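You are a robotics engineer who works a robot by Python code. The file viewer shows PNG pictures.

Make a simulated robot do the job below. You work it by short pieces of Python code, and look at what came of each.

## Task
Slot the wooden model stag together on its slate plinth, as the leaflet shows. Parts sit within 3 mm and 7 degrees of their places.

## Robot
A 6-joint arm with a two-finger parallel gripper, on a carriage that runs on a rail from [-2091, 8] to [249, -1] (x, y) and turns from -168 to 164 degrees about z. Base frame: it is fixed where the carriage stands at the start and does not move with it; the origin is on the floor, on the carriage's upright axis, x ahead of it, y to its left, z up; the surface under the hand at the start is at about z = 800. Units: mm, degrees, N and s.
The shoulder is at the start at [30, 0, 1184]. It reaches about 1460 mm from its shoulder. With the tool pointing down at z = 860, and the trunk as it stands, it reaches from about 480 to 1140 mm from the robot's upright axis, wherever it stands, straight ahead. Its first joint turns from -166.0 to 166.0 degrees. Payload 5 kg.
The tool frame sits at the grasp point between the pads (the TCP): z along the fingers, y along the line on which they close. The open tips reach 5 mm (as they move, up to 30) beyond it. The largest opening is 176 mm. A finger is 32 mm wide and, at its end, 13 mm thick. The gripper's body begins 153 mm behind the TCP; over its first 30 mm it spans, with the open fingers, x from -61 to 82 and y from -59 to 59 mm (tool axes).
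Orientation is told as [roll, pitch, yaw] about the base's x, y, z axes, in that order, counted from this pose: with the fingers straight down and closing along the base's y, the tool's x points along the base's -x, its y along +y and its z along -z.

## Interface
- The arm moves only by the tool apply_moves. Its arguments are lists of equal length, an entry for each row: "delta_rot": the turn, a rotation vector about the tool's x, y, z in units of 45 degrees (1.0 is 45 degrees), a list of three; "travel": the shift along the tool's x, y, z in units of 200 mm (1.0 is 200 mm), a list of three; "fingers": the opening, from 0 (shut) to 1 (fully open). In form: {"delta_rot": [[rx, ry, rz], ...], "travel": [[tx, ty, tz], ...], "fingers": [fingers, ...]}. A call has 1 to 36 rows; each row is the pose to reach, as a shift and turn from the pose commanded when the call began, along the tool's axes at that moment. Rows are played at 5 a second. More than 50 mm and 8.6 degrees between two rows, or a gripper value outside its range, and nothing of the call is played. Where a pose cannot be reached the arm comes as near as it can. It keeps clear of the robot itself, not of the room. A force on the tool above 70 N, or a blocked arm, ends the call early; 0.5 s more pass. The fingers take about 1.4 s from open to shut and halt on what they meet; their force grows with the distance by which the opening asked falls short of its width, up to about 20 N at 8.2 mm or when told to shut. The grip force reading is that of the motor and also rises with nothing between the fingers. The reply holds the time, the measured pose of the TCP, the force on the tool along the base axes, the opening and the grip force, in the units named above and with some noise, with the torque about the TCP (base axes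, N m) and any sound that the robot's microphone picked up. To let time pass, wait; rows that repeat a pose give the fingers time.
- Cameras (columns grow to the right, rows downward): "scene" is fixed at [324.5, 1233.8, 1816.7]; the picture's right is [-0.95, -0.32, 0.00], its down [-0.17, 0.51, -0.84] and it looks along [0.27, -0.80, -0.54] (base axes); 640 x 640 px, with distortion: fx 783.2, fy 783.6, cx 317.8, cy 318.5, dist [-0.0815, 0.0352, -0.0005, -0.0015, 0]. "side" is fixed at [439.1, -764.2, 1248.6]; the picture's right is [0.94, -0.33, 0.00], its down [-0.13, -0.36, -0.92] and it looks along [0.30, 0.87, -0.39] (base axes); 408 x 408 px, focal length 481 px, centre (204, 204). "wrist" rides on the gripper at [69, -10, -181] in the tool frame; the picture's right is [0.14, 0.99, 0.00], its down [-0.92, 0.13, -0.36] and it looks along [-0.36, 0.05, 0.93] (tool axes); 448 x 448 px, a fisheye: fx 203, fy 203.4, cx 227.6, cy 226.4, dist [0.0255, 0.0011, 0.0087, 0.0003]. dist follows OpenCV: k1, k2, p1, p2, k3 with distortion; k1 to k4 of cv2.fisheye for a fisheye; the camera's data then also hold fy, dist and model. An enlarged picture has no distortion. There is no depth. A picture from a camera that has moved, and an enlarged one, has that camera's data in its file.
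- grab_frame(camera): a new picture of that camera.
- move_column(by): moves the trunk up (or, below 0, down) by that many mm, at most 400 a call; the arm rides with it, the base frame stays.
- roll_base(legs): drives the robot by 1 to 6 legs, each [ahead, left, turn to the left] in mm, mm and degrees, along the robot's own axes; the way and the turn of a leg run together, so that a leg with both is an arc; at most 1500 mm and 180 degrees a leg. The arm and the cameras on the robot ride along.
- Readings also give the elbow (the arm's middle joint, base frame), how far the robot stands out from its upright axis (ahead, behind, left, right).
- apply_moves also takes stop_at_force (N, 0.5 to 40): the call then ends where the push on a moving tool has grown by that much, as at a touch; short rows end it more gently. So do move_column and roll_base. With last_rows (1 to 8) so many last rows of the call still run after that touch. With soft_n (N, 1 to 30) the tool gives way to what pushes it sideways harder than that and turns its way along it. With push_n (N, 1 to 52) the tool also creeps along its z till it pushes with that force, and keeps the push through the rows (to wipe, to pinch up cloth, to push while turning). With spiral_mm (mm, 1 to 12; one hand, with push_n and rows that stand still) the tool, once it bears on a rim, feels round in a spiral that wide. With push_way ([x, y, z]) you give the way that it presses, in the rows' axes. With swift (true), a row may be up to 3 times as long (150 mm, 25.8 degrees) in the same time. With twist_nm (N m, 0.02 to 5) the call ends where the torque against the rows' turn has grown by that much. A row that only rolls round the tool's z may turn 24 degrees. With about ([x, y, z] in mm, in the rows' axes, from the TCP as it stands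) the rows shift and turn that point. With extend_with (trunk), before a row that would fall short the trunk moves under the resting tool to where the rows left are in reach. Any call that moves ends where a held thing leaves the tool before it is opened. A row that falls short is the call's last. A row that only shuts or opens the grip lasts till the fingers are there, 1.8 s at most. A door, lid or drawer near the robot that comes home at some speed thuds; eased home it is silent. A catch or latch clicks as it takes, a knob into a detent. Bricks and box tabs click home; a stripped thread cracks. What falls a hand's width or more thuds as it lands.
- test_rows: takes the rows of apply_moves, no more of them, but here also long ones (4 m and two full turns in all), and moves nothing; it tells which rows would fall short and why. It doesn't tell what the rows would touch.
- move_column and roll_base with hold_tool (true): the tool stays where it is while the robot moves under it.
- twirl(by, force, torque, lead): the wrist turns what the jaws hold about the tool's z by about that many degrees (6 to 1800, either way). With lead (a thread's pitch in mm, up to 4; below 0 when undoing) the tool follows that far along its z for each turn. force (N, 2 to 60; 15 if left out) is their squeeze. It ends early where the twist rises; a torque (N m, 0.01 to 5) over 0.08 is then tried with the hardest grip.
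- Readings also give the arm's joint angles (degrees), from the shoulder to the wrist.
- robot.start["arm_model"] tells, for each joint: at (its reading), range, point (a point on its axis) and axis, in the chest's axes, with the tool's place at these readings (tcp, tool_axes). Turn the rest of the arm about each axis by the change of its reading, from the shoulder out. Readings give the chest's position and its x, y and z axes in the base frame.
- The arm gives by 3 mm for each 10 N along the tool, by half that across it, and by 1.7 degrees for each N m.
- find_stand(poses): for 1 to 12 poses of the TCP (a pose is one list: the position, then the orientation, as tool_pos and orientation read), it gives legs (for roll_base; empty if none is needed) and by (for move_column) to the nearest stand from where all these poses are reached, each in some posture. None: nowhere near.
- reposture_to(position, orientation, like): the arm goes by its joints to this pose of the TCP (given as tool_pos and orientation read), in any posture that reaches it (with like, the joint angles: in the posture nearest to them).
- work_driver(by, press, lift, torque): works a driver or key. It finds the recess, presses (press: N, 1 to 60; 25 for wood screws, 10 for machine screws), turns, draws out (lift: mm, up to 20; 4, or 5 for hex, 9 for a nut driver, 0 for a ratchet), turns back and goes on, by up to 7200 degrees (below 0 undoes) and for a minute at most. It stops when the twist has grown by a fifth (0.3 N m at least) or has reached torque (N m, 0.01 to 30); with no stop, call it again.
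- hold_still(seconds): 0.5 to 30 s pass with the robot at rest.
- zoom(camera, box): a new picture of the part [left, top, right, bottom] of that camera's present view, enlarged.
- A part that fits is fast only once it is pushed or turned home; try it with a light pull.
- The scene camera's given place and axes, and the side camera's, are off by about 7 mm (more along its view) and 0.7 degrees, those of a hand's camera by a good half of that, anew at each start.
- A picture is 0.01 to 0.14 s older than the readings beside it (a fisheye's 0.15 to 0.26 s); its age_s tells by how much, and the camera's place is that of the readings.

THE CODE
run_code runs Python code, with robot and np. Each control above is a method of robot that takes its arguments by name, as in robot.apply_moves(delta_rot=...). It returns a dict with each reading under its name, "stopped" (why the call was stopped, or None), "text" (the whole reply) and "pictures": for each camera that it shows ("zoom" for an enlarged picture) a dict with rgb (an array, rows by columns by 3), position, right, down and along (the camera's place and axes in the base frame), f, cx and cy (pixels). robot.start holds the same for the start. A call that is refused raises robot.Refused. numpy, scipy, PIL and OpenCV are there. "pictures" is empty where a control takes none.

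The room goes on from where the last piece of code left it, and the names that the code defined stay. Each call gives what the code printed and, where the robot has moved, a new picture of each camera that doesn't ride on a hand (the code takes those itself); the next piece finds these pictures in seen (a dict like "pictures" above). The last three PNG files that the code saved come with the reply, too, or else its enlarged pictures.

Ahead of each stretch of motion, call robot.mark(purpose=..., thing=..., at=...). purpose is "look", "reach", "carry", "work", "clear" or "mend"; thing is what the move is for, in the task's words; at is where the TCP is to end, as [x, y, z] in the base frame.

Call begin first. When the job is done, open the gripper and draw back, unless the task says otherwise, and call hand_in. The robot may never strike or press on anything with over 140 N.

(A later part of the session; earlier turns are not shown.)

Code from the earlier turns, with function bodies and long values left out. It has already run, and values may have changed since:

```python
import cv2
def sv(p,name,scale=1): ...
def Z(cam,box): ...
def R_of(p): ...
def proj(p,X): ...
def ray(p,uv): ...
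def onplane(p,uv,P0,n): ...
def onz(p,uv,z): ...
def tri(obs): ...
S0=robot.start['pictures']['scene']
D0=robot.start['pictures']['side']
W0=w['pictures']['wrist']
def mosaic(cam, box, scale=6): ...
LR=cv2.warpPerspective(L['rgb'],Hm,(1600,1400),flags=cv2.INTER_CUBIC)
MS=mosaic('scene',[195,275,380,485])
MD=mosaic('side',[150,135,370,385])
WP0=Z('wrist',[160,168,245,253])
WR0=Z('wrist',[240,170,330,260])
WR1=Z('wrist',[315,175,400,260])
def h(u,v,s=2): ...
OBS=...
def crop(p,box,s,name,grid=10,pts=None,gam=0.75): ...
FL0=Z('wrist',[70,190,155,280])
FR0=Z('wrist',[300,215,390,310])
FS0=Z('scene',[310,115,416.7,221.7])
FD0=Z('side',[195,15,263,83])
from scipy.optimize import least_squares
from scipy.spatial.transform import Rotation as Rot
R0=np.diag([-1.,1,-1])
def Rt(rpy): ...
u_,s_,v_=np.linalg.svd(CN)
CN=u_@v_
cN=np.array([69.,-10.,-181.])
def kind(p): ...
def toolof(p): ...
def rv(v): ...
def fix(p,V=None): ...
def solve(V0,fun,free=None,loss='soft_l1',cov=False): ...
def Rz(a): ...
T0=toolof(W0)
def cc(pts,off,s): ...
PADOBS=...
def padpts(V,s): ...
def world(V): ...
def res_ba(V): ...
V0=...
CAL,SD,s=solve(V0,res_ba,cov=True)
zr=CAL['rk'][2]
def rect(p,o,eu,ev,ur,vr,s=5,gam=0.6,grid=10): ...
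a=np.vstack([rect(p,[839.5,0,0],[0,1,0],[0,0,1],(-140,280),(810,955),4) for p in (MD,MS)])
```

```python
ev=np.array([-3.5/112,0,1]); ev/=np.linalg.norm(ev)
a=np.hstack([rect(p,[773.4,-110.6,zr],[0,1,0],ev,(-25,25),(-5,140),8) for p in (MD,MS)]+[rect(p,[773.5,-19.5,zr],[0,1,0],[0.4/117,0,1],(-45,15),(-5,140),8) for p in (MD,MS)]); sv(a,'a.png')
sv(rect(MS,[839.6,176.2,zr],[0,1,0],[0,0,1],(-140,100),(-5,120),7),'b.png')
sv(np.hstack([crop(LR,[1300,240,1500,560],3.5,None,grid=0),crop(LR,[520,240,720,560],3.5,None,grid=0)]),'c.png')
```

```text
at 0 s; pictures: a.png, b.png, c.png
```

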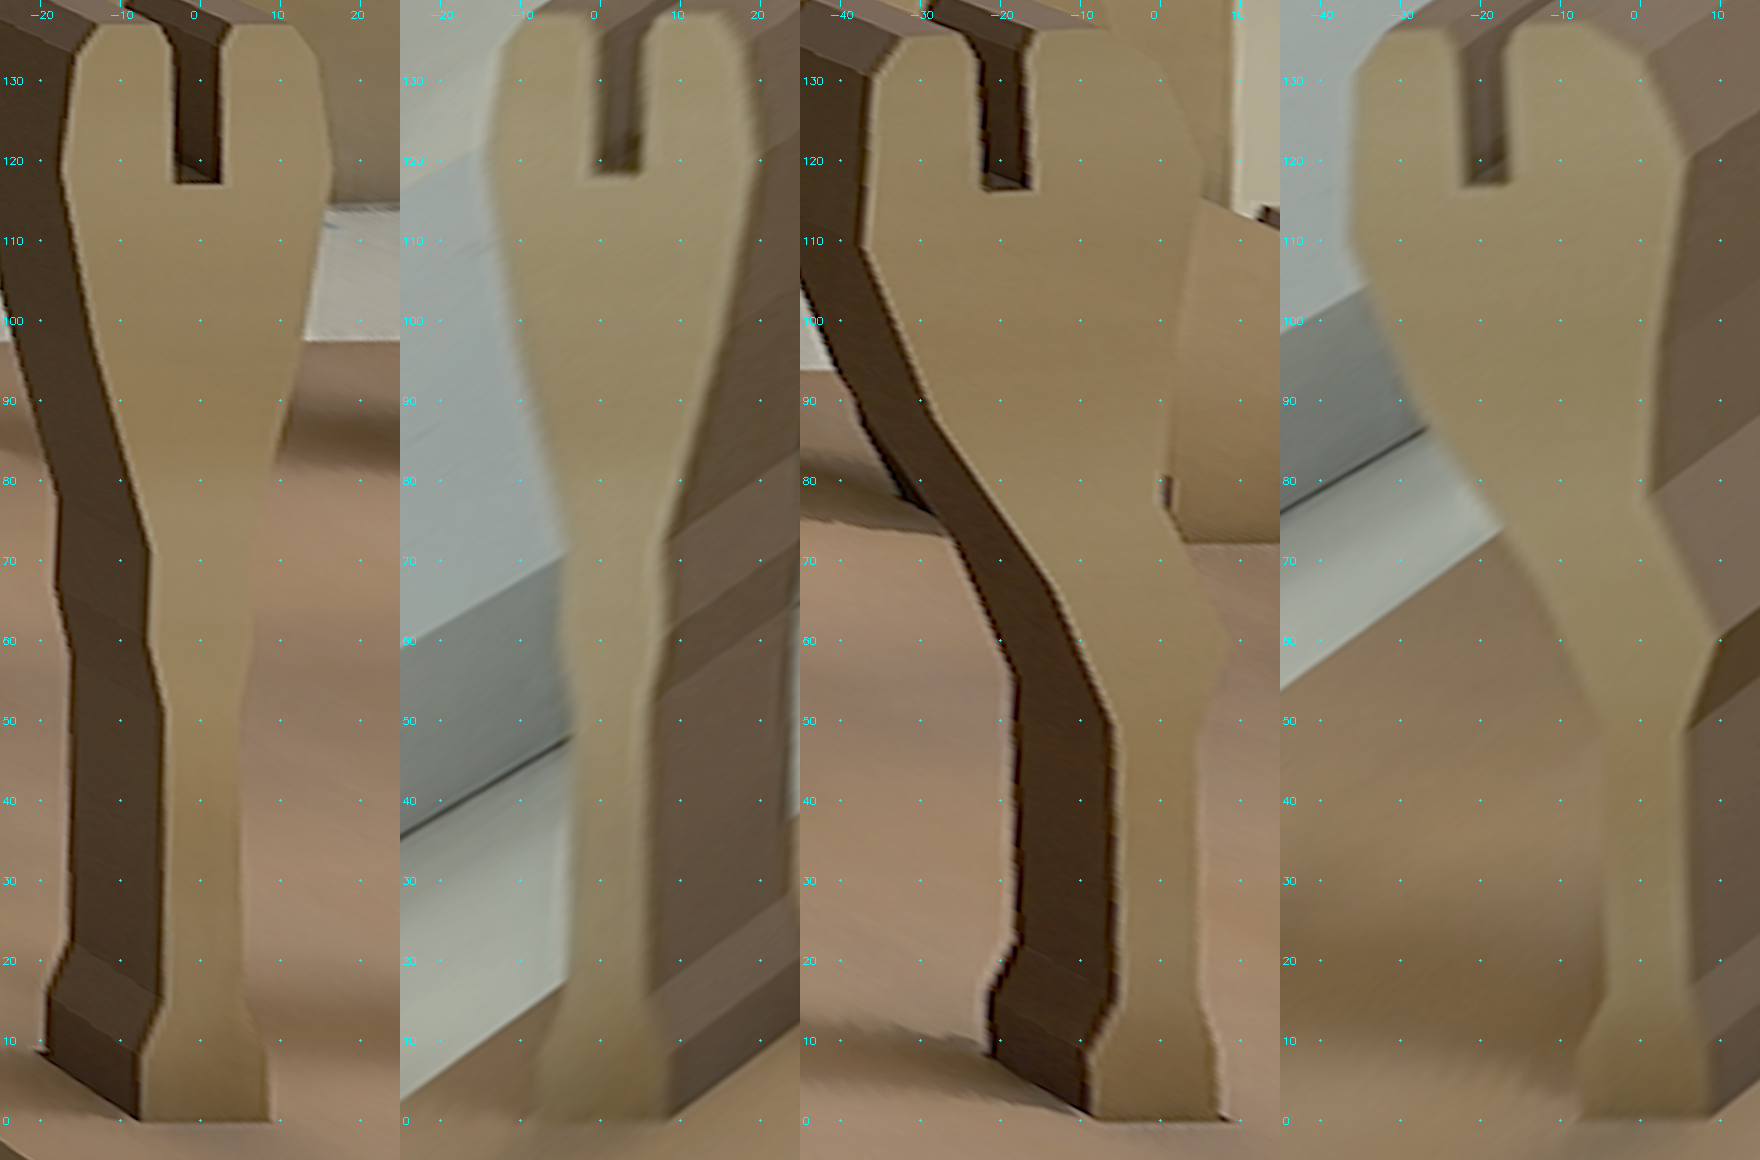

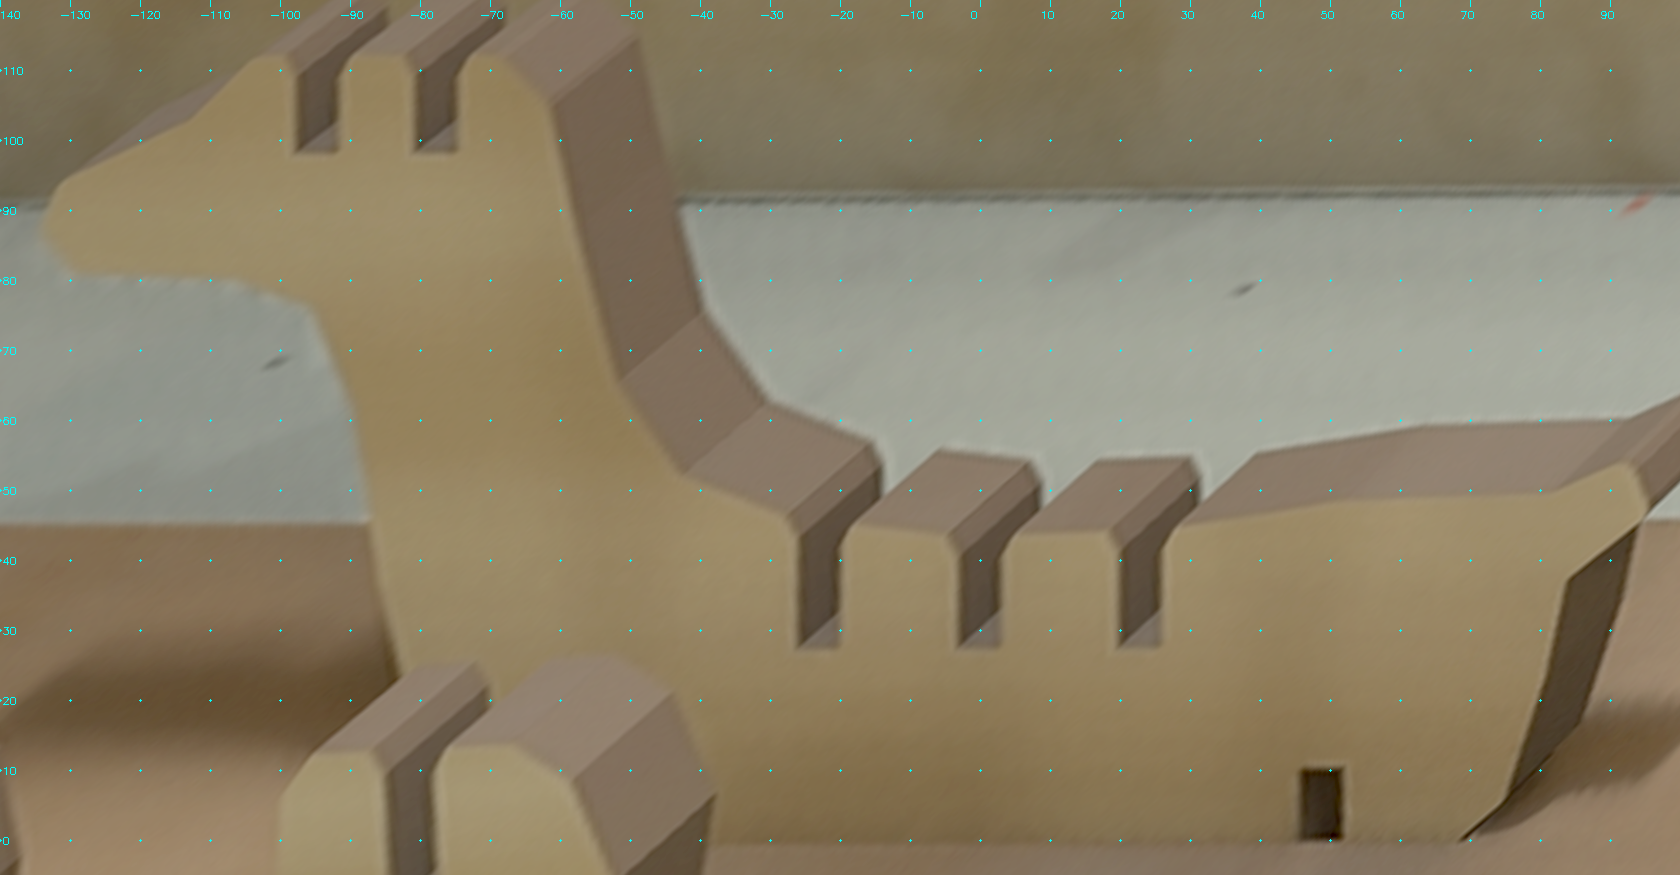

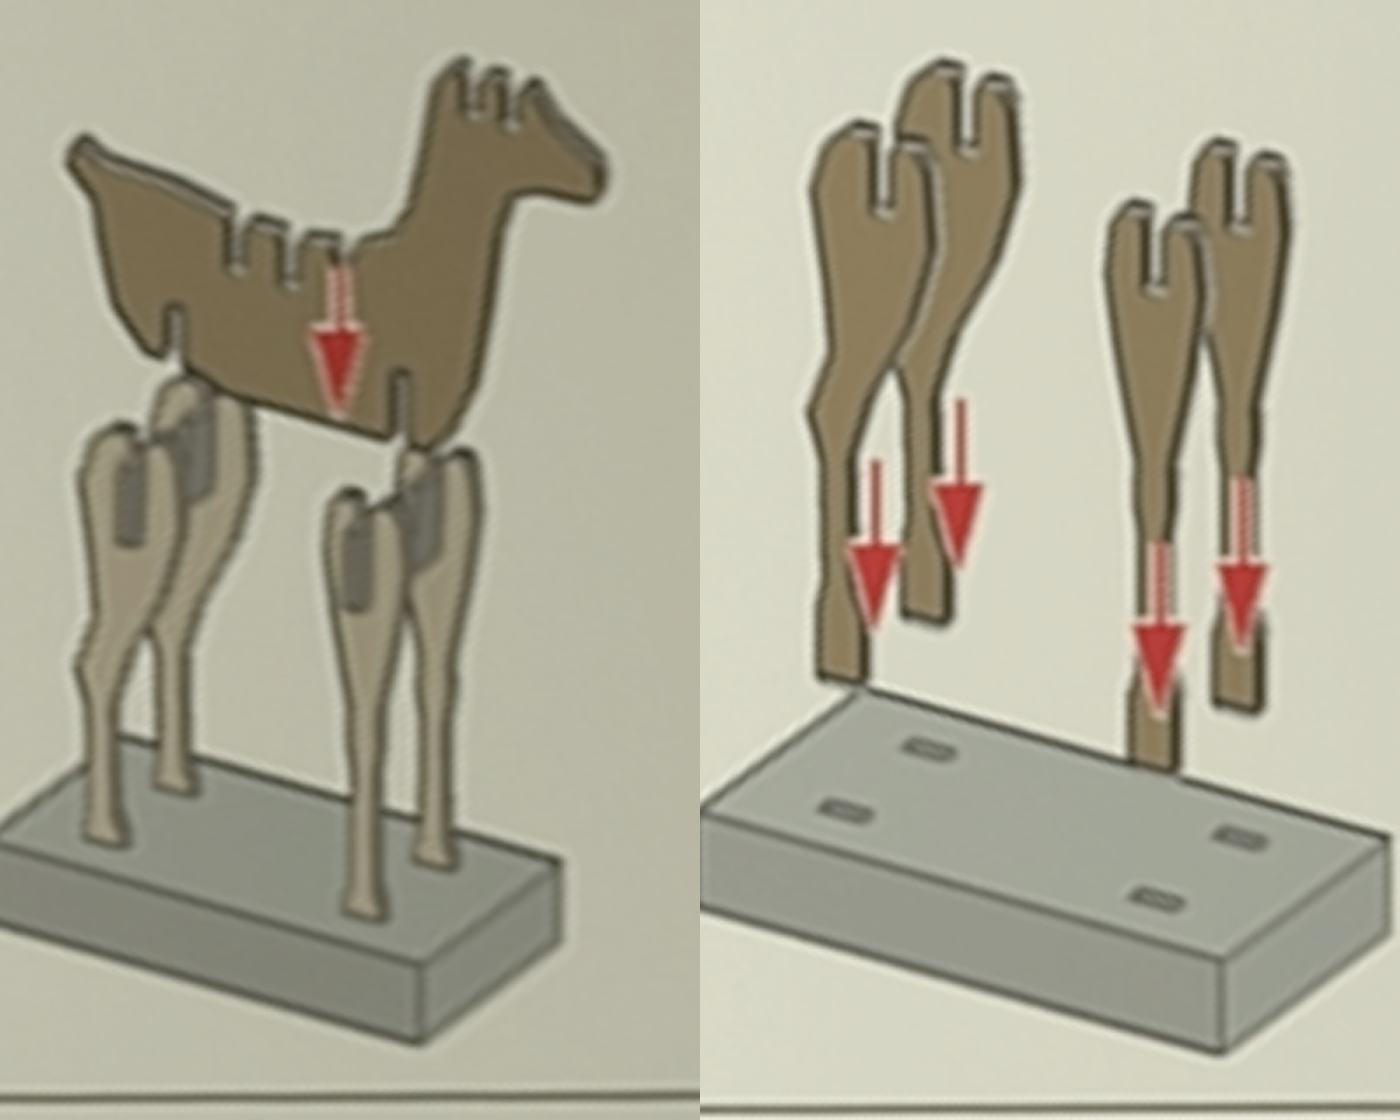

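```python
from scipy.ndimage import map_coordinates, gaussian_filter1d
def sym(hf): hf=np.array(hf,float); return np.vstack([hf,(hf*[-1,1])[::-1]])
G={k:CAL[k].copy() for k in ('S','D','W','fr_0','pad')}
SH={}  # shape name -> (symmetric?)
def shape(n,pts,s): SH[n]=s; G['sh_'+n]=np.array(pts,float); SH0[n]=np.array(pts,float)
SH0={}
shape('front',[(8.1,-12),(8.1,8.5),(5,15.5),(4.8,51.5),(6.4,60),(6.1,71.5),(13.3,99),(16.9,118.5),(15.2,132.5),(12,136.8),(5,136.8),(3.15,133.8),(3.15,117.2)],True)
hp=np.array([(8.4,-12),(7.5,8.5),(4.9,16),(4.9,48.7),(9,60),(0,77.7),(1.8,99),(5.2,120),(0.2,132.2),(-8,136.7),(-15,136.4),(-16.8,133.3),(-16.1,116.6),(-22.4,116.3),(-23.1,133),(-25,136),(-32,135.7),(-36.2,130.5),(-37.1,109),(-28.7,89),(-12.8,66),(-5.5,49.5),(-5.3,15.5),(-8.8,8),(-7.9,-12.7)])
a=np.radians(-2.5); hp=hp@np.array([[np.cos(a),np.sin(a)],[-np.sin(a),np.cos(a)]])
shape('hind',hp,False)
shape('cross',[(19,-12),(20.85,-9),(20.85,4.8),(27.15,4.8),(27.15,-9),(29,-12),(36.5,-12),(36.5,17),(34.5,19),(5,19),(3.15,16),(3.15,6.2)],True)
shape('body',[(-133.8,88),(-131,94.5),(-113,103),(-102.5,112.2),(-99.8,112.2),(-97.9,109.2),(-97.9,98.2),(-91.6,98.2),(-91.6,109.2),(-89.7,112.2),(-82.8,112.2),(-80.9,109.2),(-80.9,98.2),(-74.6,98.2),(-74.6,109.2),(-72.7,112.2),(-68.5,112.2),(-61.2,105.5),(-51.5,65.5),(-42.3,52.6),(-28,46.8),(-26.1,43.6),(-26.1,27.5),(-19.8,27.5),(-19.8,42.4),(-17.9,45.6),(-5,44.1),(-3.15,41),(-3.15,27.5),(3.15,27.5),(3.15,41),(5,44.1),(17.9,44.4),(19.8,41.4),(19.8,27.5),(26.1,27.5),(26.1,42),(28,45.1),(51,48.7),(82,49.8),(92.5,54.3),(95.5,47),(83.7,37),(80,20),(75,5.5),(62,-5.5),(54,-7),(52,-4),(52,10.3),(45.7,10.3),(45.7,-4),(43.8,-7),(-43.7,-12),(-45.6,-9),(-45.6,10.3),(-51.9,10.3),(-51.9,-9),(-53.8,-12),(-63,-11),(-81,14),(-86.5,40),(-89.5,61),(-95.5,76),(-106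,79.8),(-129,81)],False)
shape('antler',[(5,-12),(12,-12),(12,14.5),(43,44.5),(51,58),(68.3,72),(69,76.3),(57,72.3),(55.8,97.5),(52,101.3),(48.3,97.5),(49.2,71),(42.3,57.5),(36.5,76.5),(32.5,79),(29.3,74.5),(37.5,48.5),(24.3,37.2),(20.6,55),(16.8,57.5),(13.4,53.5),(18,31),(8.3,22.7)],True)
G['sh_antler']=SH0['antler']=np.vstack([[(3.15,2.7),(3.15,-9)],G['sh_antler']])
shape('ears',[(3.15,6.6),(3.15,-9),(5,-12),(13,-12),(13,8.7),(26,11),(36.5,20),(39.3,29.5),(26.5,29),(13.5,21.3)],True)
def rib(w,top,st):
    hh=(top+12)/2/np.cos(np.radians(9)); c=(top-12)/2
    return [(3.15,st),(3.15,-9)]+[(max(5 if k==0 else 0,w*np.sin(np.radians(9+18*k))),c-hh*np.cos(np.radians(9+18*k))) for k in range(10)]
shape('red',rib(29.8,58.8,30.4),True); shape('orange',rib(25.8,54,28.3),True); shape('yellow',rib(21.8,47.8,24.8),True)
G['sh_plinth']=np.array([94.15,47.38,55.86,23.9,8.4,3.3,24.7]); SH0['plinth']=G['sh_plinth'].copy()
G['sh_rack']=np.array([87.5,210.7,17.2]); SH0['rack']=G['sh_rack'].copy()
G['th']=np.array([6.0])
OB={}
def obj(n,sh,pos,rpy=(0,0,0)): OB[n]=sh; G['o_'+n]=np.r_[pos,rpy].astype(float)
obj('plinth','plinth',CAL['pl'][:3],(0,0,CAL['pl'][3])); obj('rack','rack',CAL['rk'][:3],(0,0,CAL['rk'][3]))
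obj('F1','front',(776.4,-110.3,zr),(0.3,-1.6,0)); obj('F2','front',(776.9,168,zr),(0,-1.6,0))
obj('B1','hind',(776.5,-19.5,zr),(2.5,.3,0)); obj('B2','hind',(777.2,258.3,zr),(2.5,0,0))
obj('C1','cross',(776.7,72,zr)); obj('C2','cross',(711.2,160.5,zr))
obj('body','body',(842.6,176.2,zr)); obj('antler','antler',(842.5,-58.8,zr)); obj('ears','ears',(710.9,61.5,zr))
obj('red','red',(710.9,-30.5,zr)); obj('orange','orange',(711.1,245.5,zr)); obj('yellow','yellow',(710.8,-104.8,zr))
def E(rpy):
    r,p,y=np.radians(rpy); cr,sr,cp,sp,cy,sy=np.cos(r),np.sin(r),np.cos(p),np.sin(p),np.cos(y),np.sin(y)
    return np.array([[cy*cp,cy*sp*sr-sy*cr,cy*sp*cr+sy*sr],[sy*cp,sy*sp*sr+cy*cr,sy*sp*cr-cy*sr],[-sp,cp*sr,cp*cr]])
def poly(sh,V=None):
    V=G if V is None else V
    return sym(V['sh_'+sh]) if SH[sh] else V['sh_'+sh]
def rectsegs(cx,cy,a,b,z):
    c=np.array([[cx-a,cy-b,z],[cx+a,cy-b,z],[cx+a,cy+b,z],[cx-a,cy+b,z]]); return np.stack([c,np.roll(c,-1,0)],1)
def segs(sh,V):
    s=V['sh_'+sh]
    if sh=='plinth':
        t=rectsegs(0,0,s[0],s[1],0); b=rectsegs(0,0,s[0],s[1],-s[6])
        return np.concatenate([t,np.stack([t[:,0],b[:,0]],1)]+[rectsegs(i*s[2],j*s[3],s[4],s[5],0) for i in(-1,1) for j in(-1,1)])
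    if sh=='rack':
        t=rectsegs(0,0,s[0],s[1],0); b=rectsegs(0,0,s[0],s[1],-s[2]); return np.concatenate([t,np.stack([t[:,0],b[:,0]],1)])
    P=poly(sh,V); t=V['th'][0]/2; A=np.c_[np.full(len(P),-t),P]; B=np.c_[np.full(len(P),t),P]
    return np.concatenate([np.stack([A,np.roll(A,-1,0)],1),np.stack([B,np.roll(B,-1,0)],1),np.stack([A,B],1)])
def sdist(P,q):
    A=P; B=np.roll(P,-1,0); d=B-A; w=q[:,None]-A; t=np.clip((w*d).sum(2)/np.maximum((d*d).sum(1),1e-9),0,1)
    D=np.linalg.norm(w-t[...,None]*d,axis=2).min(1)
    c=((A[:,1]>q[:,None,1])!=(B[:,1]>q[:,None,1]))&(q[:,None,0]<A[:,0]+d[:,0]*(q[:,None,1]-A[:,1])/np.where(d[:,1]==0,1e-9,d[:,1]))
    return np.where(c.sum(1)%2==1,-D,D)
def hitbox(X,C,o,R,lo,hi):
    x=(X-o)@R; d=(C-o)@R-x; d=np.where(np.abs(d)<1e-9,1e-9,d); t0=(np.array(lo)-x)/d; t1=(np.array(hi)-x)/d
    return np.maximum(np.minimum(t0,t1).max(1),0)<np.minimum(np.maximum(t0,t1).min(1),1)
def hit(n,X,C,m):
    o=G['o_'+n]; R=E(o[3:]); sh=OB[n]
    if sh in('plinth','rack'):
        s=G['sh_'+sh]; return hitbox(X,C,o[:3],R,[-s[0]-m,-s[1]-m,-s[-1]],[s[0]+m,s[1]+m,m])
    x=(X-o[:3])@R; d=(C-o[:3])@R-x; d=np.where(np.abs(d)<1e-9,1e-9,d); P=poly(sh); t=G['th'][0]/2+m
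    t0=(np.r_[-t,P.min(0)-1]-x)/d; t1=(np.r_[t,P.max(0)+1]-x)/d
    a=np.maximum(np.minimum(t0,t1).max(1),0); b=np.minimum(np.maximum(t0,t1).min(1),1); out=np.zeros(len(X),bool); I=np.where(a<b)[0]
    if len(I):
        ts=a[I,None]+(b-a)[I,None]*np.linspace(0,1,16)**1.5; q=x[I,None,1:]+ts[...,None]*d[I,None,1:]
        out[I]=(sdist(P,q.reshape(-1,2)).reshape(len(I),-1)<m).any(1)
    return out
BOXES=[(np.zeros(3),np.eye(3),[690,-600,800],[830,-392,945])]
def samples(p,n,present,step=2.0,boxes=()):
    q=fix(p,G); S=segs(OB[n],G); o=G['o_'+n]; R=E(o[3:]); idx=[];fr=[]
    for i,sg in enumerate(S):
        l=np.linalg.norm(sg[1]-sg[0]); k=int(np.clip((l-1.2)/step,1,40)); idx+=[i]*k; fr+=list((0.6+(np.arange(k)+.5)/k*(l-1.2))/max(l,1e-6))
    idx=np.array(idx); fr=np.array(fr); X=(S[idx,0]+fr[:,None]*(S[idx,1]-S[idx,0]))@R.T+o[:3]
    T=(S[idx,1]-S[idx,0])@R.T; T/=np.maximum(np.linalg.norm(T,axis=1,keepdims=True),1e-9)
    uv=proj(q,X); tv=proj(q,X+T*.5)-uv; tl=np.linalg.norm(tv,axis=1); tv/=np.maximum(tl,1e-9)[:,None]
    H,Wd=p['rgb'].shape[:2]; ok=(uv[:,0]>8)&(uv[:,0]<Wd-9)&(uv[:,1]>8)&(uv[:,1]<H-9)&(tl>.12)
    for m in present:
        I=np.where(ok)[0]
        if len(I): ok[I]&=~hit(m,X[I],q['position'],-0.05 if m==n else 0.7)
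    for b in list(BOXES)+list(boxes)+list(p.get('boxes',[])): ok&=~hitbox(X,q['position'],*b)
    return idx[ok],fr[ok],uv[ok],tv[ok]
def measure(p,n,present,rad=4,thr=2.5,step=2.0):
    idx,fr,uv,tv=samples(p,n,present,step)
    if len(idx)==0: return None
    nv=np.c_[-tv[:,1],tv[:,0]]; ds=np.arange(-rad-2,rad+2.01,.5)
    if 'f32' not in p: p['f32']=(255*(p['rgb']/255.)**0.8).astype(np.float32)
    pr=0
    for k in (-1.5,-.5,.5,1.5):
        m=(uv[:,None]+ds[None,:,None]*nv[:,None]+k*tv[:,None]).astype(np.float32); pr=pr+cv2.remap(p['f32'],m[...,0],m[...,1],cv2.INTER_CUBIC)/4
    g=np.linalg.norm(gaussian_filter1d(pr,1.5,axis=1,order=1),axis=2)*2
    pk=(g[:,1:-1]>g[:,:-2])&(g[:,1:-1]>=g[:,2:])&(np.abs(ds[1:-1])<=rad)
    sc=np.where(pk,g[:,1:-1]*np.exp(-.5*(ds[1:-1]/(rad*.6))**2),0); j=sc.argmax(1)+1; I=np.arange(len(j))
    a,b,c=g[I,j-1],g[I,j],g[I,j+1]; d=ds[j]+.25*(a-c)/np.minimum(a-2*b+c,-1e-6)
    ok=(sc.max(1)>0)&(b>thr)
    # drop samples with another near-parallel model edge close by
    dv=uv[None]-uv[:,None]; dn=np.abs((dv*nv[:,None]).sum(2)); dt=np.abs((dv*tv[:,None]).sum(2))
    ok&=~((dn<3.0)&(dn>.4)&(dt<3)&(idx[None]!=idx[:,None])&(np.abs(tv@tv.T)>.8)).any(1)
    if ok.sum()<2: return None
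    return dict(p=p,n=n,sh=OB[n],idx=idx[ok],fr=fr[ok],uv=(uv+d[:,None]*nv)[ok],nv=nv[ok],sg=np.sqrt(.5**2+(3/b[ok])**2))
def eblock(m):
    p=m['p']; n=m['n']; keys=[kind(p),'o_'+n,'sh_'+m['sh'],'th']+(['fr_'+str(p.get('frame'))] if kind(p)=='W' else [])
    def f(V):
        S=segs(m['sh'],V)[m['idx']]; o=V['o_'+n]; X=(S[:,0]+m['fr'][:,None]*(S[:,1]-S[:,0]))@E(o[3:]).T+o[:3]
        return ((proj(fix(p,V),X)-m['uv'])*m['nv']).sum(1)/m['sg']
    return (keys,f,True)
def prior(k,mu,sg): 
    mu=np.array(mu,float).copy(); return ([k],lambda V:np.ravel((V[k]-mu)/sg),False)
def GN(blocks,free,it=5):
    off={};N=0
    for k in free: off[k]=N; N+=G[k].size
    for _ in range(it):
        H=np.eye(N)*1e-4; g=np.zeros(N)
        for keys,f,rob in blocks:
            ks=[k for k in dict.fromkeys(keys) if k in off]
            if not ks: continue
            r=np.ravel(f(G)); J=[]; cols=[]
            for k in ks:
                v0=G[k]
                for i in range(v0.size):
                    v=v0.copy(); v.flat[i]+=1e-3; G[k]=v; J.append((np.ravel(f(G))-r)/1e-3); cols.append(off[k]+i)
                G[k]=v0
            J=np.array(J).T; w=1/(1+(r/1.5)**2) if rob else np.ones(len(r))
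            H[np.ix_(cols,cols)]+=J.T@(J*w[:,None]); g[cols]+=J.T@(w*r)
        d=-np.linalg.solve(H,g)
        for k in free: G[k]=G[k]+d[off[k]:off[k]+G[k].size].reshape(G[k].shape)
        if np.abs(d).max()<.004: break
    sd=np.sqrt(np.diag(np.linalg.inv(H)))
    return {k:sd[off[k]:off[k]+G[k].size].reshape(G[k].shape) for k in free}
def overlay(p,names,present=None,s=1,box=None,name=None,gam=.7):
    H,Wd=p['rgb'].shape[:2]; box=box or [0,0,Wd,H]; im=crop(p,box,s,None,grid=0,gam=gam).copy()
    for n in names:
        for u,v in samples(p,n,present or names,1.0)[2]:
            x,y=int(round((u-box[0])*s)),int(round((v-box[1])*s))
            if 0<=x<im.shape[1] and 0<=y<im.shape[0]:
                if s>=2: cv2.circle(im,(x,y),1,(0,255,255),-1)
                else: im[y,x]=(0,255,255)
    if name: sv(im,name)
    return im
def padblock(p,s,uv,idx):
    def f(V):
        e=V['fr_0']; cam=W0['position']; X=(padpts(V,s)[idx]@T0[1].T+T0[0]-cam)@rv(e[3:]).T+cam+e[:3]
        return (proj(fix(p,V),X)-uv).ravel()/0.8
    return (['pad','fr_0',kind(p)],f,True)
BASE=[padblock(*o) for o in PADOBS]+[prior('S',np.zeros(6),[4,4,7,.45,.45,.45]),prior('D',np.zeros(6),[4,4,7,.45,.45,.45]),prior('W',np.zeros(6),[2.5,2.5,4,.25,.25,.25]),prior('fr_0',np.zeros(6),[.3,.3,.3,.05,.05,.05]),prior('pad',[15.7,88.3,5,-36,-42,-86,17,106,-40,0],[3,.4,.7,9,9,9,9,9,9,9]),
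 prior('o_plinth',G['o_plinth'],[50,50,50,.01,.01,5]),prior('o_rack',G['o_rack'],[50,50,50,.01,.01,5])]
CAL=G
PARTS=['F1','F2','B1','B2','C1','C2','body','antler','ears','red','orange','yellow']; ALL=['plinth','rack']+PARTS
import time; t0=time.time()
for rad,fs in ((6,0),(4,0),(3,1),(2.5,1)):
    M0=[m for p in (MS,MD,WP0,WR0) for n in ALL for m in [measure(p,n,ALL,rad)] if m]
    B=BASE+[eblock(m) for m in M0]+[prior('o_'+n,np.r_[G['o_'+n][:2],G['o_rack'][2],G['o_'+n][3:]],[3,3,.5,2,2,1]) for n in PARTS]+[prior('sh_'+k,SH0[k],.5) for k in SH0]
    sd=GN(B,['o_'+n for n in ALL]+(['S','D','W','fr_0','pad','th']+['sh_'+k for k in SH0] if fs else []),4)
    print(rad,time.time()-t0,np.median(np.abs(np.concatenate([eblock(m)[1](G) for m in M0]))))
for k in ['S','D','W','fr_0','pad','th','sh_plinth','sh_rack']+['o_'+n for n in ALL]: print(k,G[k],sd[k])
overlay(MS,ALL,name='a.png'); overlay(MD,ALL,name='b.png'); overlay(WR0,ALL,s=2,name='c.png');
```

```text
6 0.8196499347686768 0.5256650159150248
4 1.4868052005767822 0.5140517143795433
3 3.051192045211792 0.19783381626364135
2.5 4.542168855667114 0.18101597788629525
S [ 3.17  8.66  7.2  -0.31  0.11  0.33] [1.36 0.43 1.16 0.01 0.04 0.03]
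D [ 5.48 -5.55 -1.99  0.17 -0.17  0.08] [0.67 0.28 0.59 0.01 0.05 0.02]
W [-2.67 -0.23  3.73 -0.03 -0.11 -0.32] [0.16 0.19 0.4  0.05 0.04 0.03]
fr_0 [-0.01  0.01 -0.01 -0.05  0.   -0.02] [0.28 0.28 0.28 0.04 0.04 0.04]
pad [ 15.53  88.03   4.93 -36.38 -42.49 -86.01  17.05 105.28 -40.08  -2.28] [0.05 0.13 0.36 0.37 0.37 0.39 0.14 0.23 0.41 0.22]
th [5.96] [0.01]
sh_plinth [94.28 47.58 55.64 23.86  8.31  3.26 24.7 ] [0.06 0.04 0.05 0.03 0.04 0.02 0.5 ]
sh_rack [ 87.43 210.89  17.2 ] [0.06 0.14 0.5 ]
o_plinth [ 805.34 -261.25  826.44   -0.     -0.01   32.32] [0.34 0.36 0.17 0.01 0.01 0.05]
o_rack [776.72  72.03 818.68   0.     0.01  -0.01] [0.39 0.38 0.16 0.01 0.01 0.05]
o_F1 [ 776.36 -110.09  818.18   -0.01   -1.52    0.01] [0.33 0.35 0.19 0.03 0.02 0.08]
o_F2 [776.38 167.99 818.21   0.03  -1.54   0.03] [0.44 0.41 0.19 0.03 0.02 0.08]
o_B1 [776.7  -19.21 818.28   2.66   0.09   0.03] [0.35 0.41 0.18 0.12 0.02 0.07]
o_B2 [776.73 258.95 818.32   2.72   0.1   -0.07] [0.5  0.48 0.18 0.12 0.02 0.07]
o_C1 [776.73  71.89 818.56  -0.15  -0.31  -0.06] [0.39 0.38 0.21 0.08 0.16 0.06]
o_C2 [711.12 160.01 818.58  -0.04  -0.25  -0.  ] [0.44 0.4  0.21 0.1  0.17 0.06]
o_body [842.35 175.8  817.9   -0.06   0.05  -0.02] [0.46 0.42 0.17 0.06 0.04 0.05]
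o_antler [842.28 -58.58 818.74  -0.01   0.06  -0.  ] [0.35 0.37 0.18 0.02 0.02 0.05]
o_ears [711.02  61.03 818.64  -0.     0.16   0.01] [0.38 0.38 0.23 0.07 0.11 0.06]
o_red [711.06 -30.97 818.21   0.1    0.04   0.  ] [0.34 0.36 0.25 0.14 0.04 0.06]
o_orange [711.09 245.17 817.84   0.14   0.07  -0.03] [0.49 0.44 0.25 0.16 0.06 0.07]
o_yellow [ 711.05 -105.13  818.35    0.02    0.09    0.02] [0.33 0.35 0.25 0.16 0.06 0.07]
at 0 s; pictures: a.png, b.png, c.png
```

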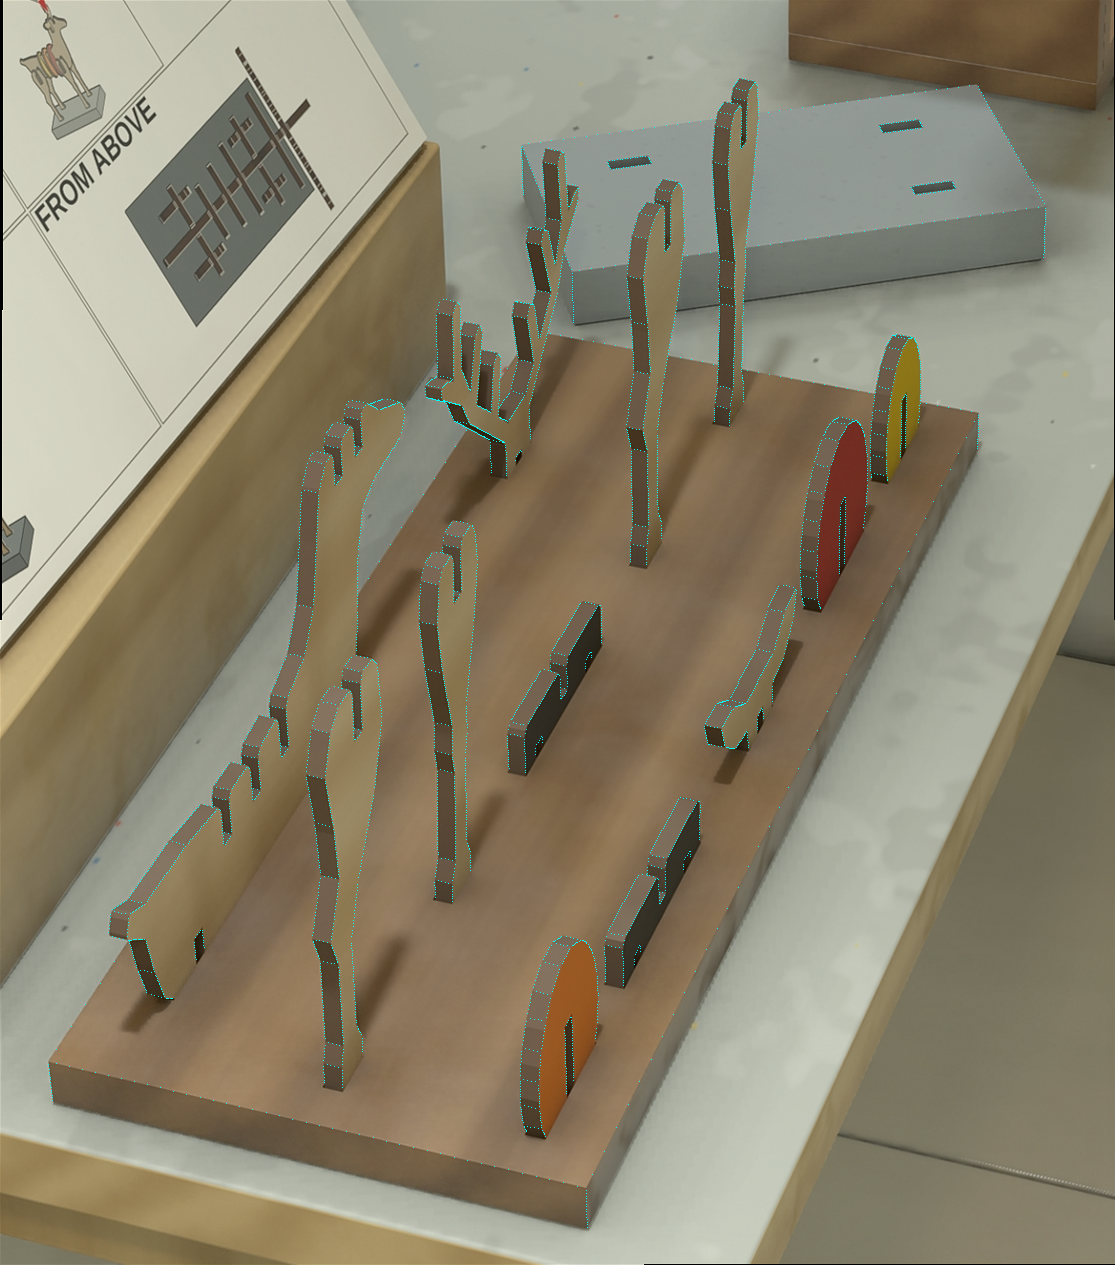

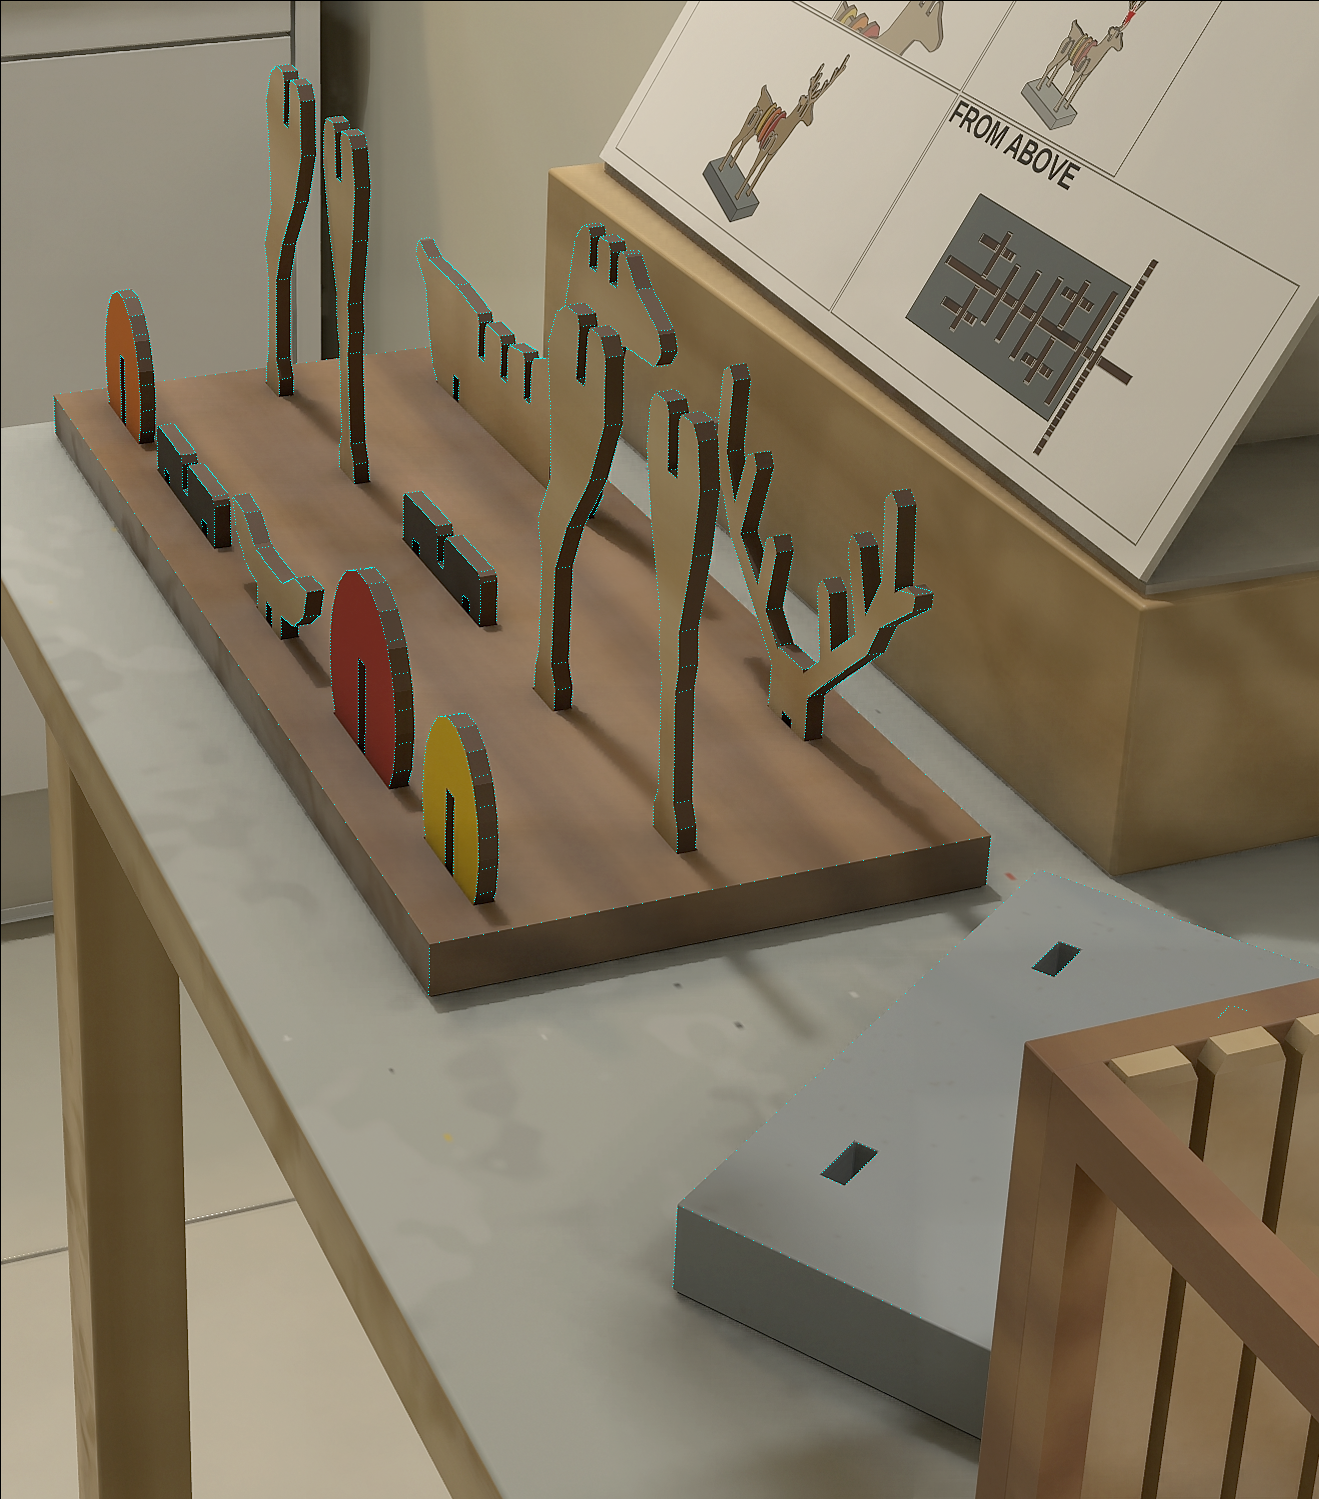

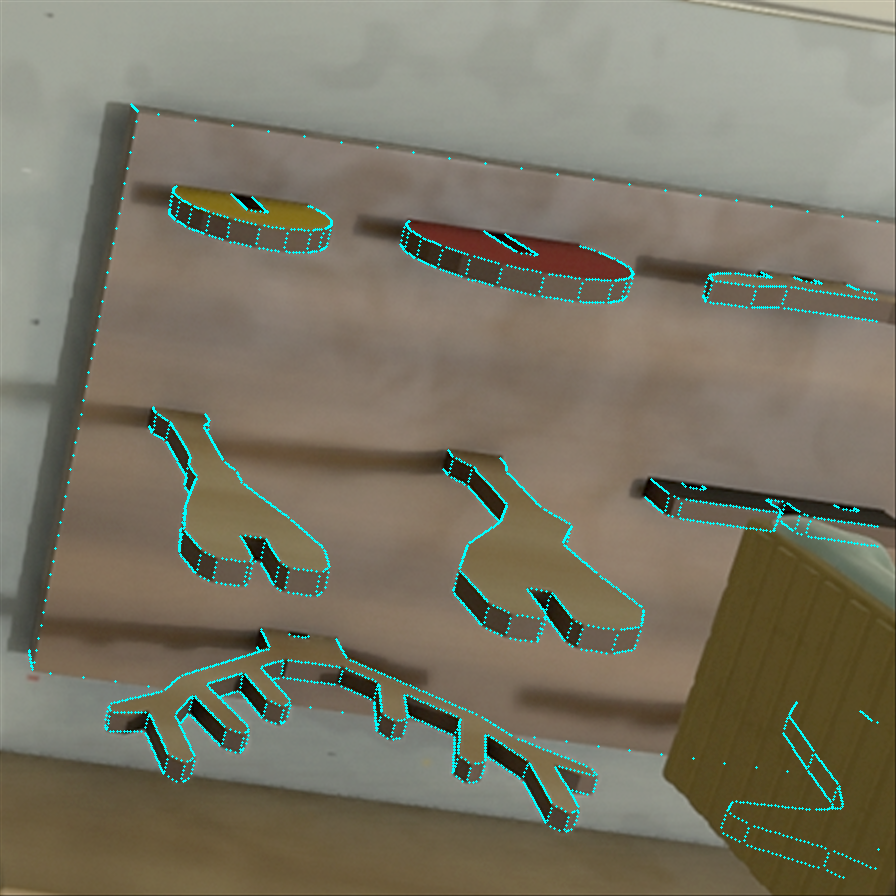

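```python
CMD=dict(p=T0[0].copy(),R=Rt([0,0,0]),g=1.0)
LOG=[]
def rows(poses):
    p0,Rr=CMD['p'],CMD['R']
    return dict(delta_rot=[(Rot.from_matrix(Rr.T@R).as_rotvec(degrees=True)/45).tolist() for p,R,g in poses],travel=[(Rr.T@(np.array(p,float)-p0)/200).tolist() for p,R,g in poses],fingers=[float(np.clip(g,0,1)) for p,R,g in poses])
def rpy(R): return Rot.from_matrix(R@R0).as_euler('xyz',degrees=True)
STD={'stopped','text','t','tool_pos','orientation','wrist_force','moment','gripper_width','grasp_force','joint angles','elbow','trunk travel left (down, up)','robot x, y, heading','stands out','chest position','chest axes','pictures'}
def show(r):
    print('t',r['t'],'pos',r['tool_pos'],'cmd',CMD['p'],'ori',r['orientation'],'F',r['wrist_force'],'M',r['moment'],'w',r['gripper_width'],'gf',r['grasp_force'],'stop',r['stopped'],{k:v for k,v in r.items() if k not in STD})
def play(poses,**kw):
    global LAST
    r=robot.apply_moves(**rows(poses),**kw); LAST=r; LOG.append(r)
    if r['stopped'] or any(k in kw for k in('soft_n','push_n')):
        CMD.update(p=np.array(r['tool_pos'],float),g=poses[-1][2]); CMD['R']=Rt(r['orientation']) if ('soft_n' in kw or np.abs(poses[-1][1]-CMD['R']).max()>1e-6) else CMD['R']
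    else: CMD.update(p=np.array(poses[-1][0],float),R=poses[-1][1].copy(),g=poses[-1][2])
    show(r); return r
def path(wps,R=None,g=None,rs=(0,1),gs=(0,1),blend=40,v=42,acc=9,wmax=7.5):
    P=[CMD['p'].copy()]+[np.array(w,float) for w in wps]; pts=[P[0]]
    for i in range(1,len(P)-1):
        bl=blend[i-1] if np.ndim(blend) else blend
        a,b=P[i-1]-P[i],P[i+1]-P[i]; la,lb=np.linalg.norm(a),np.linalg.norm(b)
        A=P[i]+a/la*min(bl,la*(1 if i==1 else .5)); Bq=P[i]+b/lb*min(bl,lb*(1 if i==len(P)-2 else .5))
        pts+=[(1-t)**2*A+2*t*(1-t)*P[i]+t*t*Bq for t in np.linspace(0,1,20)]
    pts=np.array(pts+[P[-1]]); s=np.r_[0,np.cumsum(np.linalg.norm(np.diff(pts,axis=0),axis=1)+1e-9)]; Ls=s[-1]
    R=CMD['R'] if R is None else R; g=CMD['g'] if g is None else g; w=Rot.from_matrix(CMD['R'].T@R).as_rotvec(degrees=True)
    def ramp(x,ab): x=np.clip((x-ab[0])/(ab[1]-ab[0]),0,1); return .5*x+.5*x*x*(3-2*x)
    ss=np.linspace(0,Ls,600); dr=np.abs(np.gradient(ramp(ss/Ls,rs)*np.linalg.norm(w),ss))
    vv=np.minimum(v,wmax/np.maximum(dr,1e-9)); vv[0]=vv[-1]=min(1.5,vv[0],vv[-1]); d=ss[1]
    for i in range(1,600): vv[i]=min(vv[i],np.sqrt(vv[i-1]**2+2*acc*d))
    for i in range(598,-1,-1): vv[i]=min(vv[i],np.sqrt(vv[i+1]**2+2*acc*d))
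    tt=np.r_[0,np.cumsum(2*d/(vv[1:]+vv[:-1]))]; n=int(np.ceil(tt[-1])); out=[]
    for k in range(1,n+1):
        x=np.interp(k/n*tt[-1],tt,ss)
        out.append((np.array([np.interp(x,s,pts[:,j]) for j in range(3)]),CMD['R']@rv(w*ramp(x/Ls,rs)),CMD['g']+(g-CMD['g'])*ramp(x/Ls,gs)))
    return out
def mark(purpose,thing,at): robot.mark(purpose=purpose,thing=thing,at=[round(float(x),1) for x in at])
tgt=[776.6,-110.1,1000]
ps=path([[776.6,-110.1,1050]  ,tgt],Rt([0,0,90]),.15,rs=(0,.9),gs=(0,.7),blend=45)
print(len(ps),robot.test_rows(**rows(ps))['text'])
for p,y in (([843,176,880],90),([711,245,870],90),([711,-105,870],90),([720,-315,1150],122.3),([865,-250,960],32.3),([865,-250,1150],122.3)):
    print(robot.test_rows(**rows([(p,Rt([0,0,y]),1)]))['text'])
mark('reach','front leg',tgt); r=play(ps); print(r['text']); print(r['pictures'].keys())
```

```text
16 every row is in reach
every row is in reach
every row is in reach
every row is in reach
every row is in reach
every row is in reach
every row is in reach
t 3.6 pos [777.4, -107.8, 999.1] cmd [ 776.6 -110.1 1000. ] ori [-0.1, -0.4, 90.0] F [1.0, 0.2, 0.1] M [0.01, 0.03, -0.01] w 26.0 gf 0.1 stop None {"joints allow a turn about the tool's z of": [270.0, -70.0]}
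t: 3.6
tool_pos: [777.4, -107.8, 999.1]
orientation: [-0.1, -0.4, 90.0]
wrist_force: [1.0, 0.2, 0.1]
moment: [0.01, 0.03, -0.01]
gripper_width: 26.0
grasp_force: 0.1
joint angles: [8.4, 37.3, 0.0, 104.5, 0.4, 38.3, -98.7]
elbow: [455.7, -64.5, 1674.6]
joints allow a turn about the tool's z of: [270.0, -70.0]
trunk travel left (down, up): [-151.0, 199.0]
robot x, y, heading: [-2.7, -1.0, 0.2]
stands out: [841.0, 2322.0, 351.0, 247.0]
chest position: [0.1, -0.3, 1185.0]
chest axes: [[1.0, 0.0, -0.0002], [0.0, 1.0, 0.0], [0.0002, 0.0, 1.0]]
dict_keys([])
at 4 s; pictures: scene, side
```

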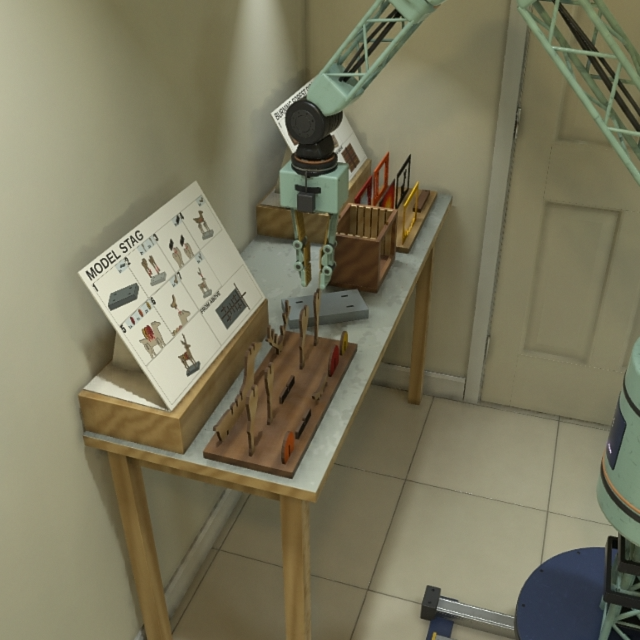

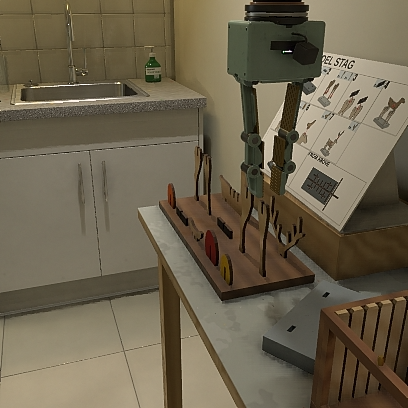

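```python
FR=[0]; FRT={0:T0}
def handboxes(t,R,w,zt=29):
    return [(t,R,[-18,s*w/2-(0 if s>0 else 17),zt-42],[18,s*w/2+(17 if s>0 else 0),zt+.5]) for s in(1,-1)]+[(t,R,[-18.5,s*w/2-(0 if s>0 else 32),-160],[18.5,s*w/2+(32 if s>0 else 0),zt-33]) for s in(1,-1)]+([(t,R,[-18,-5,zt-42],[18,5,zt+.5])] if 0 else [])
def wnew():
    global WB
    WB=robot.grab_frame(camera='wrist')['pictures']['wrist']; FR[0]+=1; WB['frame']=FR[0]; G['fr_%d'%FR[0]]=np.zeros(6); FRT[FR[0]]=toolof(WB)
    t,R=FRT[FR[0]]; WB['boxes']=handboxes(t,R,LAST['gripper_width']); print('frame',FR[0],'tool',t,rpy(R)); return WB
def wz(X,sz=75):
    u,v=proj(fix(WB),X)[0]; u=np.clip(u,sz/2,448-sz/2); v=np.clip(v,sz/2,448-sz/2)
    p=Z('wrist',[u-sz/2,v-sz/2,u+sz/2,v+sz/2]); p['frame']=FR[0]; p['boxes']=WB['boxes']
    if np.linalg.norm(p['position']-WB['position'])>.01: print('cam moved',p['position']-WB['position'])
    return p
def fz(cam,X,pad=8):
    b=S0 if cam=='scene' else D0; N=b['rgb'].shape[0]; uv=proj(fix(b),X); lo=uv.min(0)-pad; hi=uv.max(0)+pad; c=(lo+hi)/2; hs=np.maximum((hi-lo)/2,N/12)
    hs=np.minimum(hs,N/2); c=np.clip(c,hs,N-hs); p=mosaic(cam,np.r_[c-hs,c+hs-1e-6]); p['boxes']=WB['boxes']; return p
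W1=wnew()
P1=[wz(x) for x in ([776,-110,900],[720,-95,840],[835,-85,860],[776,-20,860],[745,-272,826],[840,-211,826])]
sv(np.vstack([np.hstack([overlay(p,ALL) for p in P1[i:i+3]]) for i in (0,3)]),'a.png')
t,R=FRT[1]
S1=fz('scene',[t+[0,0,110],t-[0,0,60]]); D1=fz('side',[t+[40,0,110],t-[40,0,60]])
crop(S1,[120,0,520,640],2,'b.png',gam=.6); crop(D1,[0,0,D1['rgb'].shape[1],D1['rgb'].shape[0]],2,'c.png',gam=.5);
```

```text
frame 1 tool [ 777.2  -108.69  999.73] [-0.06 -0.2  90.06]
at 4 s; pictures: a.png, b.png, c.png
```

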